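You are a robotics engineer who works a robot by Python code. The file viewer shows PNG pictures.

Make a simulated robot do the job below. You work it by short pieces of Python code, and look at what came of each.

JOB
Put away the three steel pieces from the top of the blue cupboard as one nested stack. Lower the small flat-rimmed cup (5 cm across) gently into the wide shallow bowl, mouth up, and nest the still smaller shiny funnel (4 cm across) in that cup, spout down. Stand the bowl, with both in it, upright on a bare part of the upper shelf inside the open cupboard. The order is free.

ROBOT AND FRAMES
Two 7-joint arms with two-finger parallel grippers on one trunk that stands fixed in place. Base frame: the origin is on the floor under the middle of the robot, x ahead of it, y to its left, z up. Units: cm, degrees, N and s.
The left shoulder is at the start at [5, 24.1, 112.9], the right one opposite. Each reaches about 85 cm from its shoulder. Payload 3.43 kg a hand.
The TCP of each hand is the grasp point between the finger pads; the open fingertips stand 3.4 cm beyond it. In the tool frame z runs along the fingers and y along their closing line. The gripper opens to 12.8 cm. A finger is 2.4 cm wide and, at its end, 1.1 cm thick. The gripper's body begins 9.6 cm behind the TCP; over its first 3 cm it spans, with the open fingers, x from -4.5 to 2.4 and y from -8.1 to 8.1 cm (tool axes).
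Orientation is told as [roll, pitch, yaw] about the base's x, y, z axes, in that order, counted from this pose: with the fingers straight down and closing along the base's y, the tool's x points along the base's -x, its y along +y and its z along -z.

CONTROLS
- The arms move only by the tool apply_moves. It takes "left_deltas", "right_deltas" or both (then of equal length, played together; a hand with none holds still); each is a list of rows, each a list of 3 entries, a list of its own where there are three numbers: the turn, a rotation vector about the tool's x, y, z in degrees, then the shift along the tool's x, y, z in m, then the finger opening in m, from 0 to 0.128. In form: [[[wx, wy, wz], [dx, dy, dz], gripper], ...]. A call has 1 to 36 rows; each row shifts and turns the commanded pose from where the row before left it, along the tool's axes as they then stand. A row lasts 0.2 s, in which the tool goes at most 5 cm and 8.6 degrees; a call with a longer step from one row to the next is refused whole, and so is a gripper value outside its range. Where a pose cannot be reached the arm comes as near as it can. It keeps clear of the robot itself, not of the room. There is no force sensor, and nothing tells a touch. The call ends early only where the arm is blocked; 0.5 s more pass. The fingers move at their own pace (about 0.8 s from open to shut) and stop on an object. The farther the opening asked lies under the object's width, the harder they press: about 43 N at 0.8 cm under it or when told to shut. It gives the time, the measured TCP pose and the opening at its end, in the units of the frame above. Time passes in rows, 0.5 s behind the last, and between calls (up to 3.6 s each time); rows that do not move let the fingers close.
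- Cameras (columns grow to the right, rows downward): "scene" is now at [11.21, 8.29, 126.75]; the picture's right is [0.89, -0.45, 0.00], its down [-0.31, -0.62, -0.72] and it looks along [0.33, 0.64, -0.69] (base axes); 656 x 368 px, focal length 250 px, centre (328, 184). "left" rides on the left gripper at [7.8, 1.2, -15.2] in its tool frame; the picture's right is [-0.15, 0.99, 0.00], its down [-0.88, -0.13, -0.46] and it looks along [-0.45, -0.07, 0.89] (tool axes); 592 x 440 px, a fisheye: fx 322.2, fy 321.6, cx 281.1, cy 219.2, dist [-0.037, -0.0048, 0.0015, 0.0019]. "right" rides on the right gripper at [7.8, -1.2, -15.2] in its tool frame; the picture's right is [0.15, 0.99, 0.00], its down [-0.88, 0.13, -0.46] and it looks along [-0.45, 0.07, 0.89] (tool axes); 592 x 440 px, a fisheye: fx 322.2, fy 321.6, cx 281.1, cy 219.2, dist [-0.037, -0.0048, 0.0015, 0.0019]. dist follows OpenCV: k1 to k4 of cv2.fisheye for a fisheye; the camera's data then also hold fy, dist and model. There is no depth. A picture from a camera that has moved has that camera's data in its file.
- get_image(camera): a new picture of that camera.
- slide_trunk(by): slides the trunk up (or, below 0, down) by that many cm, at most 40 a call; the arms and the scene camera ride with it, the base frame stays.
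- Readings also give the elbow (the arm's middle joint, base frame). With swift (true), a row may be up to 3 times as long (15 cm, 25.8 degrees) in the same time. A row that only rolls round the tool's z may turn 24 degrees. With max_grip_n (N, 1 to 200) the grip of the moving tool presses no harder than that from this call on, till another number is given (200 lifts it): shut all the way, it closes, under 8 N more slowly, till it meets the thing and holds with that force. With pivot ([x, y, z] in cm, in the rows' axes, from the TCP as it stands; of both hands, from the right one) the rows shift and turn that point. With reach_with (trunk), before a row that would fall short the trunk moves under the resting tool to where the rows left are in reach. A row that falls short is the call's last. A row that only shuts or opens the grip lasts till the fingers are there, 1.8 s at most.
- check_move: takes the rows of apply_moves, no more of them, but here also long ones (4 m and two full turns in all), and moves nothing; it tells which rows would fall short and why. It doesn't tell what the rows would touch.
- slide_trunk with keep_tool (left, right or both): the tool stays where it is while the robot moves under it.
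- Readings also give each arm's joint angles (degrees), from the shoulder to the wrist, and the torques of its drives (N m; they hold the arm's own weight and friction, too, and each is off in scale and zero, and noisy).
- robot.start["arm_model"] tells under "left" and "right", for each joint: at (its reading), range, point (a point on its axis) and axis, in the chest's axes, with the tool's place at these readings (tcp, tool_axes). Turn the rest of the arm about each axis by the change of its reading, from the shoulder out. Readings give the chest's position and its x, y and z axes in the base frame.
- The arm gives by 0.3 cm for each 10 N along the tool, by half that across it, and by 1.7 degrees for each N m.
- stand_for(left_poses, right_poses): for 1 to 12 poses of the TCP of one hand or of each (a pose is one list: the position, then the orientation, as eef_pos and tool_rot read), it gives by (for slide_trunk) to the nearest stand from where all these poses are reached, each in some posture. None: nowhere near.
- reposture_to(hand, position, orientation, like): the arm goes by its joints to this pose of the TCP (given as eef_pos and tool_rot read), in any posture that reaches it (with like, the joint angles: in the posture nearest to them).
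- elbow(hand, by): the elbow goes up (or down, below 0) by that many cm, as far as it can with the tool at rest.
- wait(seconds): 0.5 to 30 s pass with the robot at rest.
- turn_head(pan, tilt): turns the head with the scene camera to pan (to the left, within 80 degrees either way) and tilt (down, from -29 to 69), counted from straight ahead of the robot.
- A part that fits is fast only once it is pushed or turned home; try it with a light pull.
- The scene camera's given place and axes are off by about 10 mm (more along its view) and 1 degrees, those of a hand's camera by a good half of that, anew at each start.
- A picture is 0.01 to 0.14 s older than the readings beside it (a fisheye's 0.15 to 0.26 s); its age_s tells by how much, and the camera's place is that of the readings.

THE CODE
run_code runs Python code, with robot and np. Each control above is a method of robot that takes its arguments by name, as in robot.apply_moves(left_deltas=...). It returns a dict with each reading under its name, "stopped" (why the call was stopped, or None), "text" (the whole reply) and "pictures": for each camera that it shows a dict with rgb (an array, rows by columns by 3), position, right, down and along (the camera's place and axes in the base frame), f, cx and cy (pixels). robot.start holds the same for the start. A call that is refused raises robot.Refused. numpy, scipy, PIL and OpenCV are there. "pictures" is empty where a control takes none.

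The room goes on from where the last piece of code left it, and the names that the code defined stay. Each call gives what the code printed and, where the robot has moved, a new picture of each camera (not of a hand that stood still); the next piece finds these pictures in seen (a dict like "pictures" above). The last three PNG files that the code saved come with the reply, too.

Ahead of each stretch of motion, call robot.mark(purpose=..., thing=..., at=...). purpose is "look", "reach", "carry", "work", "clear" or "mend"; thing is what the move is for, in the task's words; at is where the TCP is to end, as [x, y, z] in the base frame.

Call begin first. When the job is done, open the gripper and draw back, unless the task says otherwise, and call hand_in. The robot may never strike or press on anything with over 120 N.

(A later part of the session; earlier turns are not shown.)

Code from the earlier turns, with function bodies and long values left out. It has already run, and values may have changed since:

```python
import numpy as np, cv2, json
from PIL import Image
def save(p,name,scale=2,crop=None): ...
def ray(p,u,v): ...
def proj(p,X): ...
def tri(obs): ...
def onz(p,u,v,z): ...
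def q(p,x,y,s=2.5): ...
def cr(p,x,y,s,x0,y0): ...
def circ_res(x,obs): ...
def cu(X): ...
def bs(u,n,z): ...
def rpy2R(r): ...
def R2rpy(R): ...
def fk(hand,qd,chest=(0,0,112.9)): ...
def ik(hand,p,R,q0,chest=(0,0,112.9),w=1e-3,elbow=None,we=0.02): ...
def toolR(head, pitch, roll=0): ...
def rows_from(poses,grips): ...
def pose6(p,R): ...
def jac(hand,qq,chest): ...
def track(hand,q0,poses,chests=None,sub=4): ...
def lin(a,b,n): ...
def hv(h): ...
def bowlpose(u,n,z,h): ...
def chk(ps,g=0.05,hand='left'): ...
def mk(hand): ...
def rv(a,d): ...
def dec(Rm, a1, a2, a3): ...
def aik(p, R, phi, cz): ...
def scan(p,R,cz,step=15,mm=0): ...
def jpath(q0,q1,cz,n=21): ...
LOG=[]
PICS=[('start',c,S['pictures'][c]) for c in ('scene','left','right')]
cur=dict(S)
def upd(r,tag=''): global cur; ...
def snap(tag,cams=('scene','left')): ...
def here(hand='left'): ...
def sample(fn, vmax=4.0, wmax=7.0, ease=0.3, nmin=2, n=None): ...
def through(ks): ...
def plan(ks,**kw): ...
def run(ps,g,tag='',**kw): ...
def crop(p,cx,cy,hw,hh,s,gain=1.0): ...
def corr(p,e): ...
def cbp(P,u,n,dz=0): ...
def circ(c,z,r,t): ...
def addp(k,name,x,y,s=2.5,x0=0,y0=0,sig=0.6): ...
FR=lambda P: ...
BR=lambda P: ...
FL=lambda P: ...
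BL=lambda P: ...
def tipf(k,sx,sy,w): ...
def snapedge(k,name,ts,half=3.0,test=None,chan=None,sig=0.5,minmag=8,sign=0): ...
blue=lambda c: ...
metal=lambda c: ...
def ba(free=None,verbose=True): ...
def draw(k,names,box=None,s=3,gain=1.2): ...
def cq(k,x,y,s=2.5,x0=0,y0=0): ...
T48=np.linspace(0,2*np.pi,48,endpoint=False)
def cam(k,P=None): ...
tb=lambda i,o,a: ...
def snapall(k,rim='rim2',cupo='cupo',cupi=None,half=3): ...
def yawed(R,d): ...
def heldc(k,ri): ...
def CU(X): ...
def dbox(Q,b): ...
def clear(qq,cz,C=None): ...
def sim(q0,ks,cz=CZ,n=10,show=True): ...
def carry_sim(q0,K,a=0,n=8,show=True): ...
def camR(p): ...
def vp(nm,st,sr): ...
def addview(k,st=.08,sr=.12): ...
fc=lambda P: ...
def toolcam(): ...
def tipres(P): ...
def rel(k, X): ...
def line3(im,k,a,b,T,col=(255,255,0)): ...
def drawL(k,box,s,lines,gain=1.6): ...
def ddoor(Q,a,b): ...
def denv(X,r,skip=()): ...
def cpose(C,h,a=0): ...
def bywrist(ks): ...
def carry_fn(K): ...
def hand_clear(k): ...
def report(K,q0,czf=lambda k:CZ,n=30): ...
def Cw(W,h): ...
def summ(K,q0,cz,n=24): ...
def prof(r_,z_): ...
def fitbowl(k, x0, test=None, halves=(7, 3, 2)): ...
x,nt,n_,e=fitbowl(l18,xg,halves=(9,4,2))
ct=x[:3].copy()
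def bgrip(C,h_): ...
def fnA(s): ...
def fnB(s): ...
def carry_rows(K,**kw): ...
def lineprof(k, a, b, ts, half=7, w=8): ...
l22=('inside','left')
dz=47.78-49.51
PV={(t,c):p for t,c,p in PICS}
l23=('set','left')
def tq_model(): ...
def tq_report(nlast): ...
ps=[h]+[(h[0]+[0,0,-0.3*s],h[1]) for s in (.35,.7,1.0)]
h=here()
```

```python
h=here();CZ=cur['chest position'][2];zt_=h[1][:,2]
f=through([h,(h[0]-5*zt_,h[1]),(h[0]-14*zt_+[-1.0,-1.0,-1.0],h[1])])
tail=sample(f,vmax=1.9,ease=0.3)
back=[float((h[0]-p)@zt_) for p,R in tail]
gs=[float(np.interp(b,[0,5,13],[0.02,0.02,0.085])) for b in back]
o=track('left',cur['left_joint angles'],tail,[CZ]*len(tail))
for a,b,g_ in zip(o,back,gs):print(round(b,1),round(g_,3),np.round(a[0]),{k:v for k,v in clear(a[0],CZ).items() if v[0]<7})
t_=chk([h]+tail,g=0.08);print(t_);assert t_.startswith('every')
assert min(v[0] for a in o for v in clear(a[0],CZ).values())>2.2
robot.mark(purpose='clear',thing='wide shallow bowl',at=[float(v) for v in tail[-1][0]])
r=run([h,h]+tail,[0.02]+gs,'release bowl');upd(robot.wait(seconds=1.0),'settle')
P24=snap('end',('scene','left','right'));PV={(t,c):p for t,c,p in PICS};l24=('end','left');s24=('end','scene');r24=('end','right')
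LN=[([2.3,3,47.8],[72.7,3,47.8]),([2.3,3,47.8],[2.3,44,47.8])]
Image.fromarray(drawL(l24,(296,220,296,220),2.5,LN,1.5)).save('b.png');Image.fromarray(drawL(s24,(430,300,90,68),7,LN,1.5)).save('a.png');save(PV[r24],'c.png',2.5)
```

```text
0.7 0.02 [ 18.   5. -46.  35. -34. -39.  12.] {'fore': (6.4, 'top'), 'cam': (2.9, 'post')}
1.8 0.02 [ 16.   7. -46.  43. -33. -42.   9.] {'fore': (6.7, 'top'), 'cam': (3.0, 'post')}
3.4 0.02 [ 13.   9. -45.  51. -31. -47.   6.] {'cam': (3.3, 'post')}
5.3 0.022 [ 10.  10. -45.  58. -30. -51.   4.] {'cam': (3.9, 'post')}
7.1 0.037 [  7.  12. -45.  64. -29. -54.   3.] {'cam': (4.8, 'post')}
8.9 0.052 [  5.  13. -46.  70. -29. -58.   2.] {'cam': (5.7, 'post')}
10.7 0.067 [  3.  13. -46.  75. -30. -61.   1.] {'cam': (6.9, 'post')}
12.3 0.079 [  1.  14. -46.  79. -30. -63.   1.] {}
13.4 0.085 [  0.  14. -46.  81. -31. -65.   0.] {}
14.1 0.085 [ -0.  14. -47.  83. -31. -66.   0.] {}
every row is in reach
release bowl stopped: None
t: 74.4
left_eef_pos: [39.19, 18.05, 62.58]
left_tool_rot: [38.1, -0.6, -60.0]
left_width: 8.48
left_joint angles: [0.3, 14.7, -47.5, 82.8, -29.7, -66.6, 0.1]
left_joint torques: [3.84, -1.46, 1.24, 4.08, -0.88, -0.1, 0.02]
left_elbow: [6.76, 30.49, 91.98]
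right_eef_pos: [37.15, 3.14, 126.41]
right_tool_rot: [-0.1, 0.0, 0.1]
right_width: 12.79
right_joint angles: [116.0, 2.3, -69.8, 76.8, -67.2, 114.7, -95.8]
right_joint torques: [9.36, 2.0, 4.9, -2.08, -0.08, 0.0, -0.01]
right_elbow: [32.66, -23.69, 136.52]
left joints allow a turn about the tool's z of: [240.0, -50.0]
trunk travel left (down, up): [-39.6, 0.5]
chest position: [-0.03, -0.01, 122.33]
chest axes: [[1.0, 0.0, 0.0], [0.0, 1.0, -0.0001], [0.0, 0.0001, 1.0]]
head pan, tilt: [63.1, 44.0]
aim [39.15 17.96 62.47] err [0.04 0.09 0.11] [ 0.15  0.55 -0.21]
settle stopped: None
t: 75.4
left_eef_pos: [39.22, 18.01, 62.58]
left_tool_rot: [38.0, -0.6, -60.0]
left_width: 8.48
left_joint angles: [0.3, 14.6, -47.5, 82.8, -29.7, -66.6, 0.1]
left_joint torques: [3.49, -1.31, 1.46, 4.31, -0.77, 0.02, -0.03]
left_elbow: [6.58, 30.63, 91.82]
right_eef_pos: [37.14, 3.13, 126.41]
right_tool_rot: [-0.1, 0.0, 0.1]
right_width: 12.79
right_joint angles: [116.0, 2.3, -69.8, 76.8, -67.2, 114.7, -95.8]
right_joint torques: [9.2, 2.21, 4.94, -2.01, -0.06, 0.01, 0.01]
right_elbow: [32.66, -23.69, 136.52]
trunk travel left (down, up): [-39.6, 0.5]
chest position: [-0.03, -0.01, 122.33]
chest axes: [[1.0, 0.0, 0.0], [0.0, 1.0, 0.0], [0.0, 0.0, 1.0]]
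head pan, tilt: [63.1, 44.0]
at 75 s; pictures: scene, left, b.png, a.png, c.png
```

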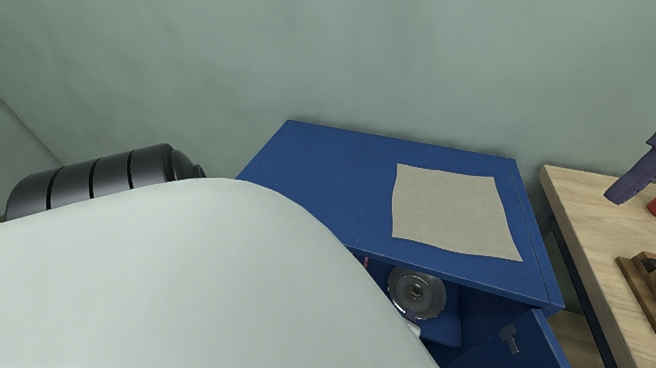

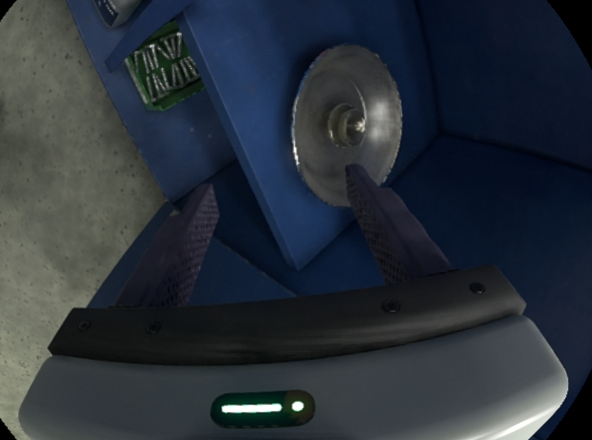

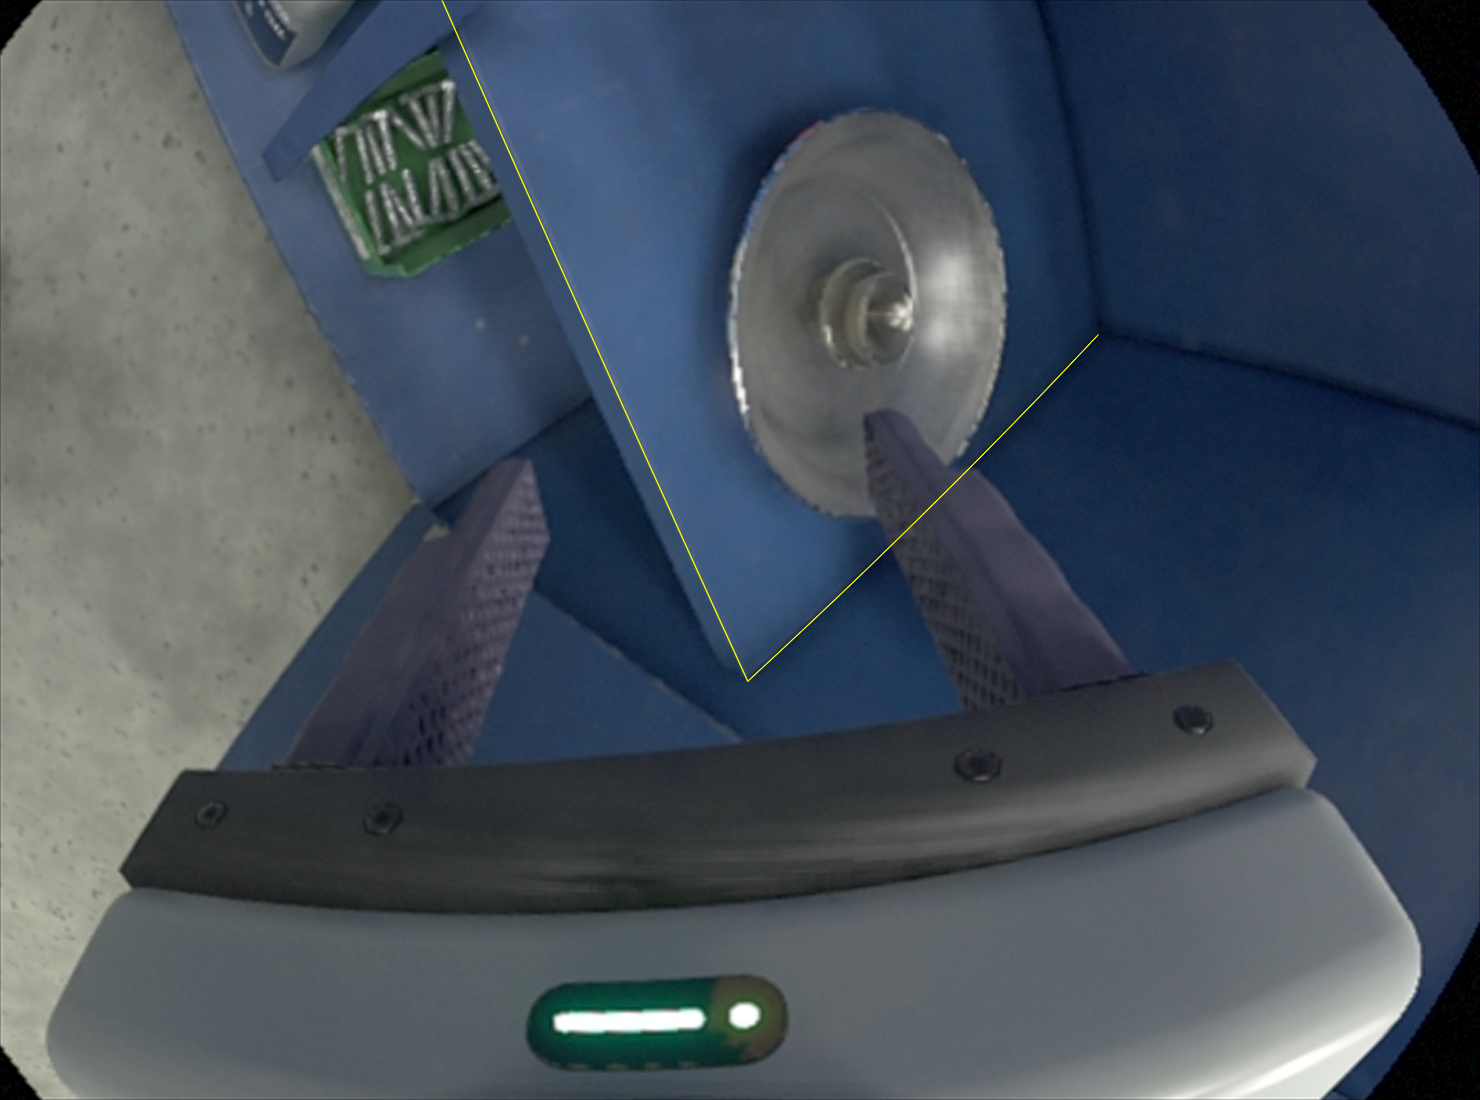

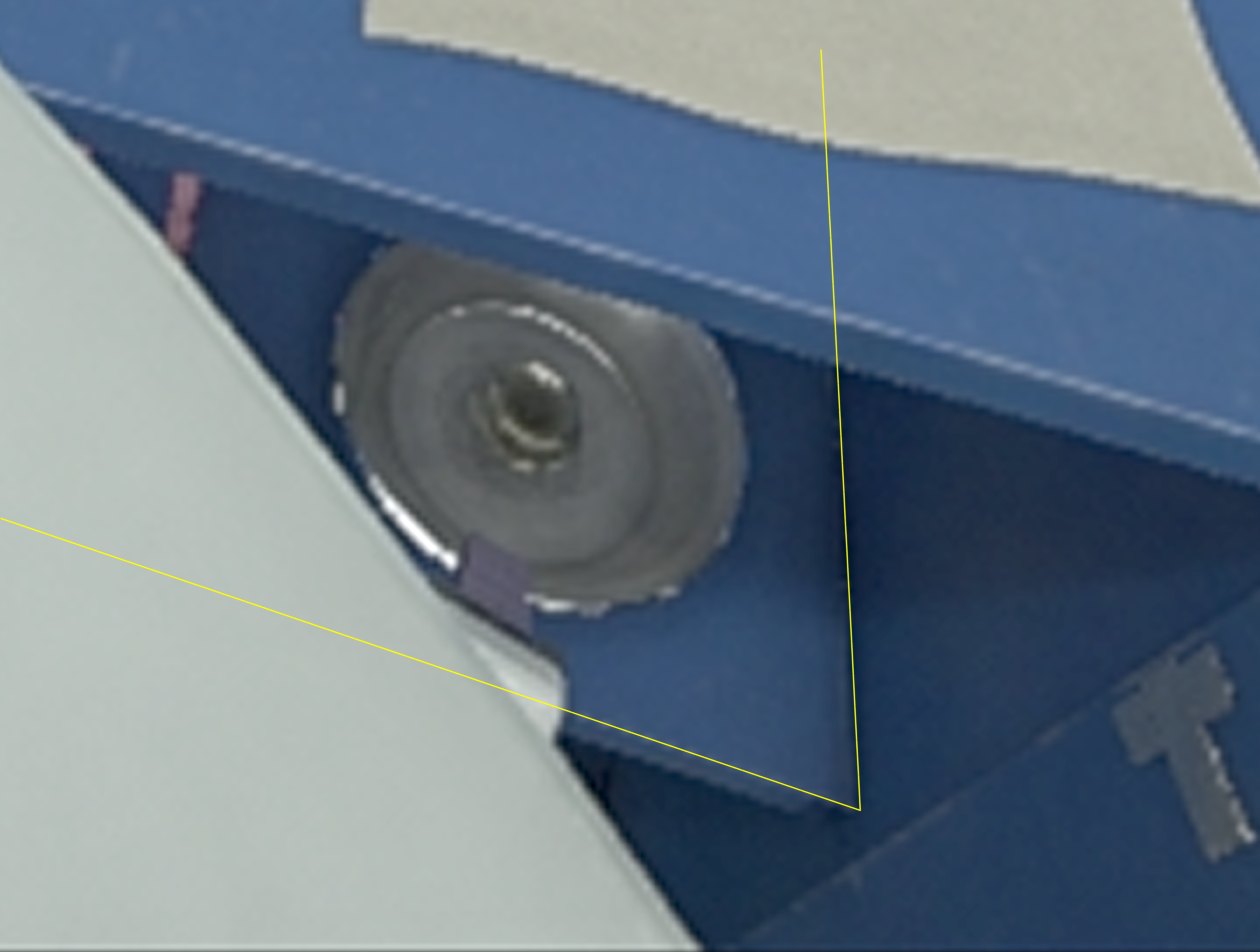

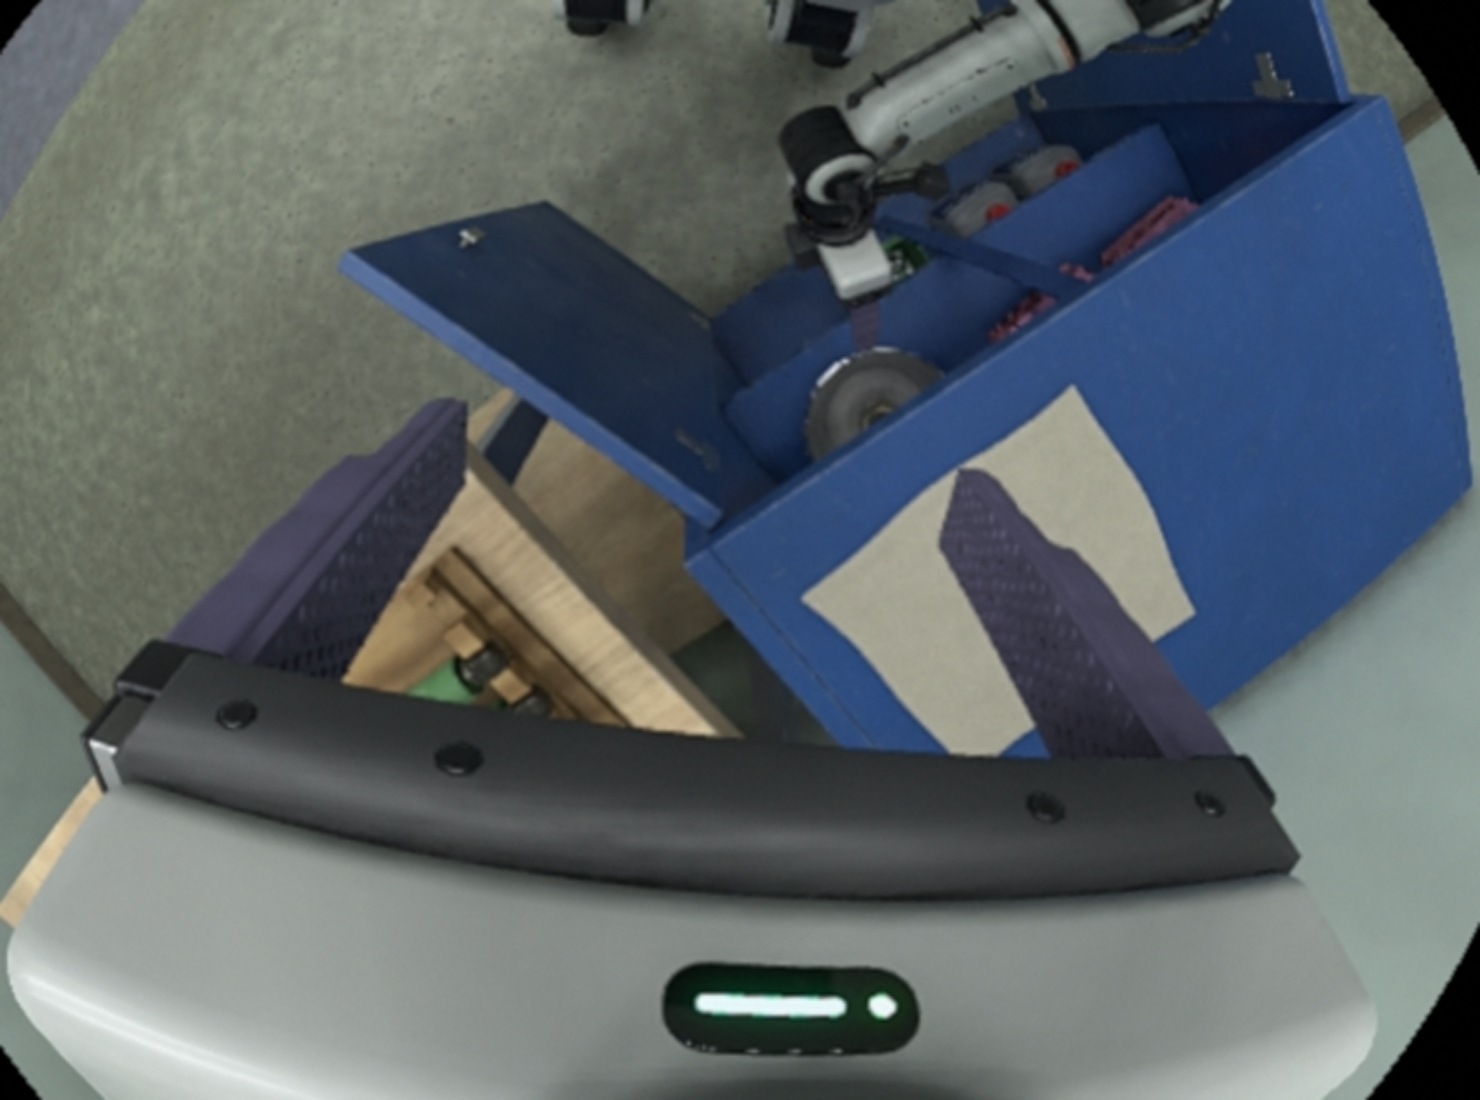

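```python
addview(l24);h=here()
Cx=bs(17.65,15.0,47.8);x0=np.r_[h[1].T@(Cx+[0,0,4.52]-h[0]),1.0,-2.0]
xx,nt2,n_,e=fitbowl(l24,x0,test=lambda i,o:o[2]>o[0]*1.4 and i[1]>=i[2]-8,halves=(5,2.5))
Cw_=h[0]+h[1]@xx[:3];print('rim centre (u,n,z)',cu(Cw_),'tilt deg',np.degrees(np.arccos((h[1]@nt2)[2])).round(1),n_,round(e,2))
tips3=np.array([h[0]+h[1]@[sx*1.2,sy*4.3,3.4] for sx in(1,-1) for sy in(1,-1)]);print('fingertip to rim',np.linalg.norm(tips3[:,None]-circ(Cw_,Cw_[2],9.7,T48)[None],axis=2).min().round(1))
Image.fromarray(crop(PV[l24],347,125,65,90,7,1.7)).save('a.png')
```

```text
rim centre (u,n,z) [17.2  15.75 51.67] tilt deg 1.5 74 0.68
fingertip to rim 11.9
at 75 s; pictures: a.png
```

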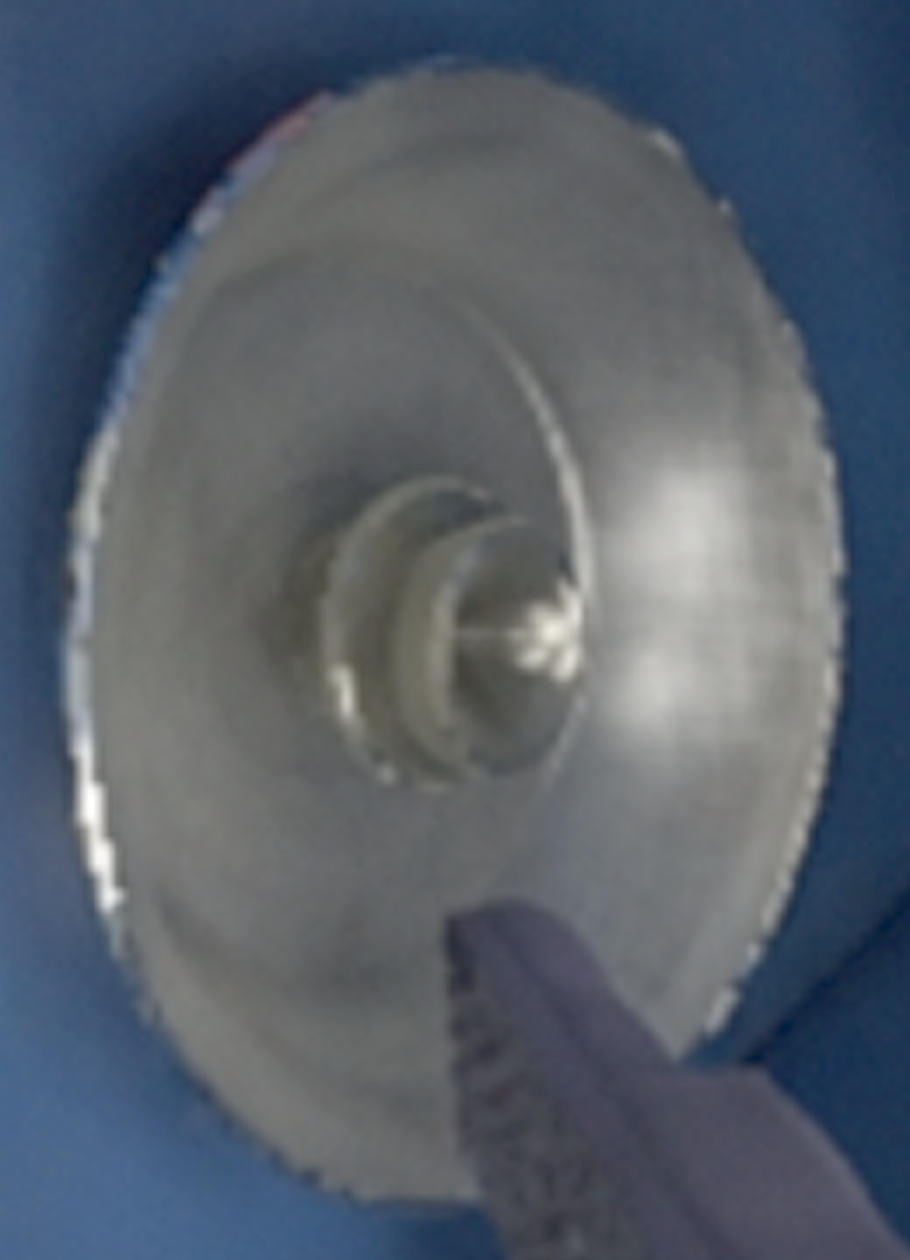

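Request:
hand_in()

```text
Handed in.
```

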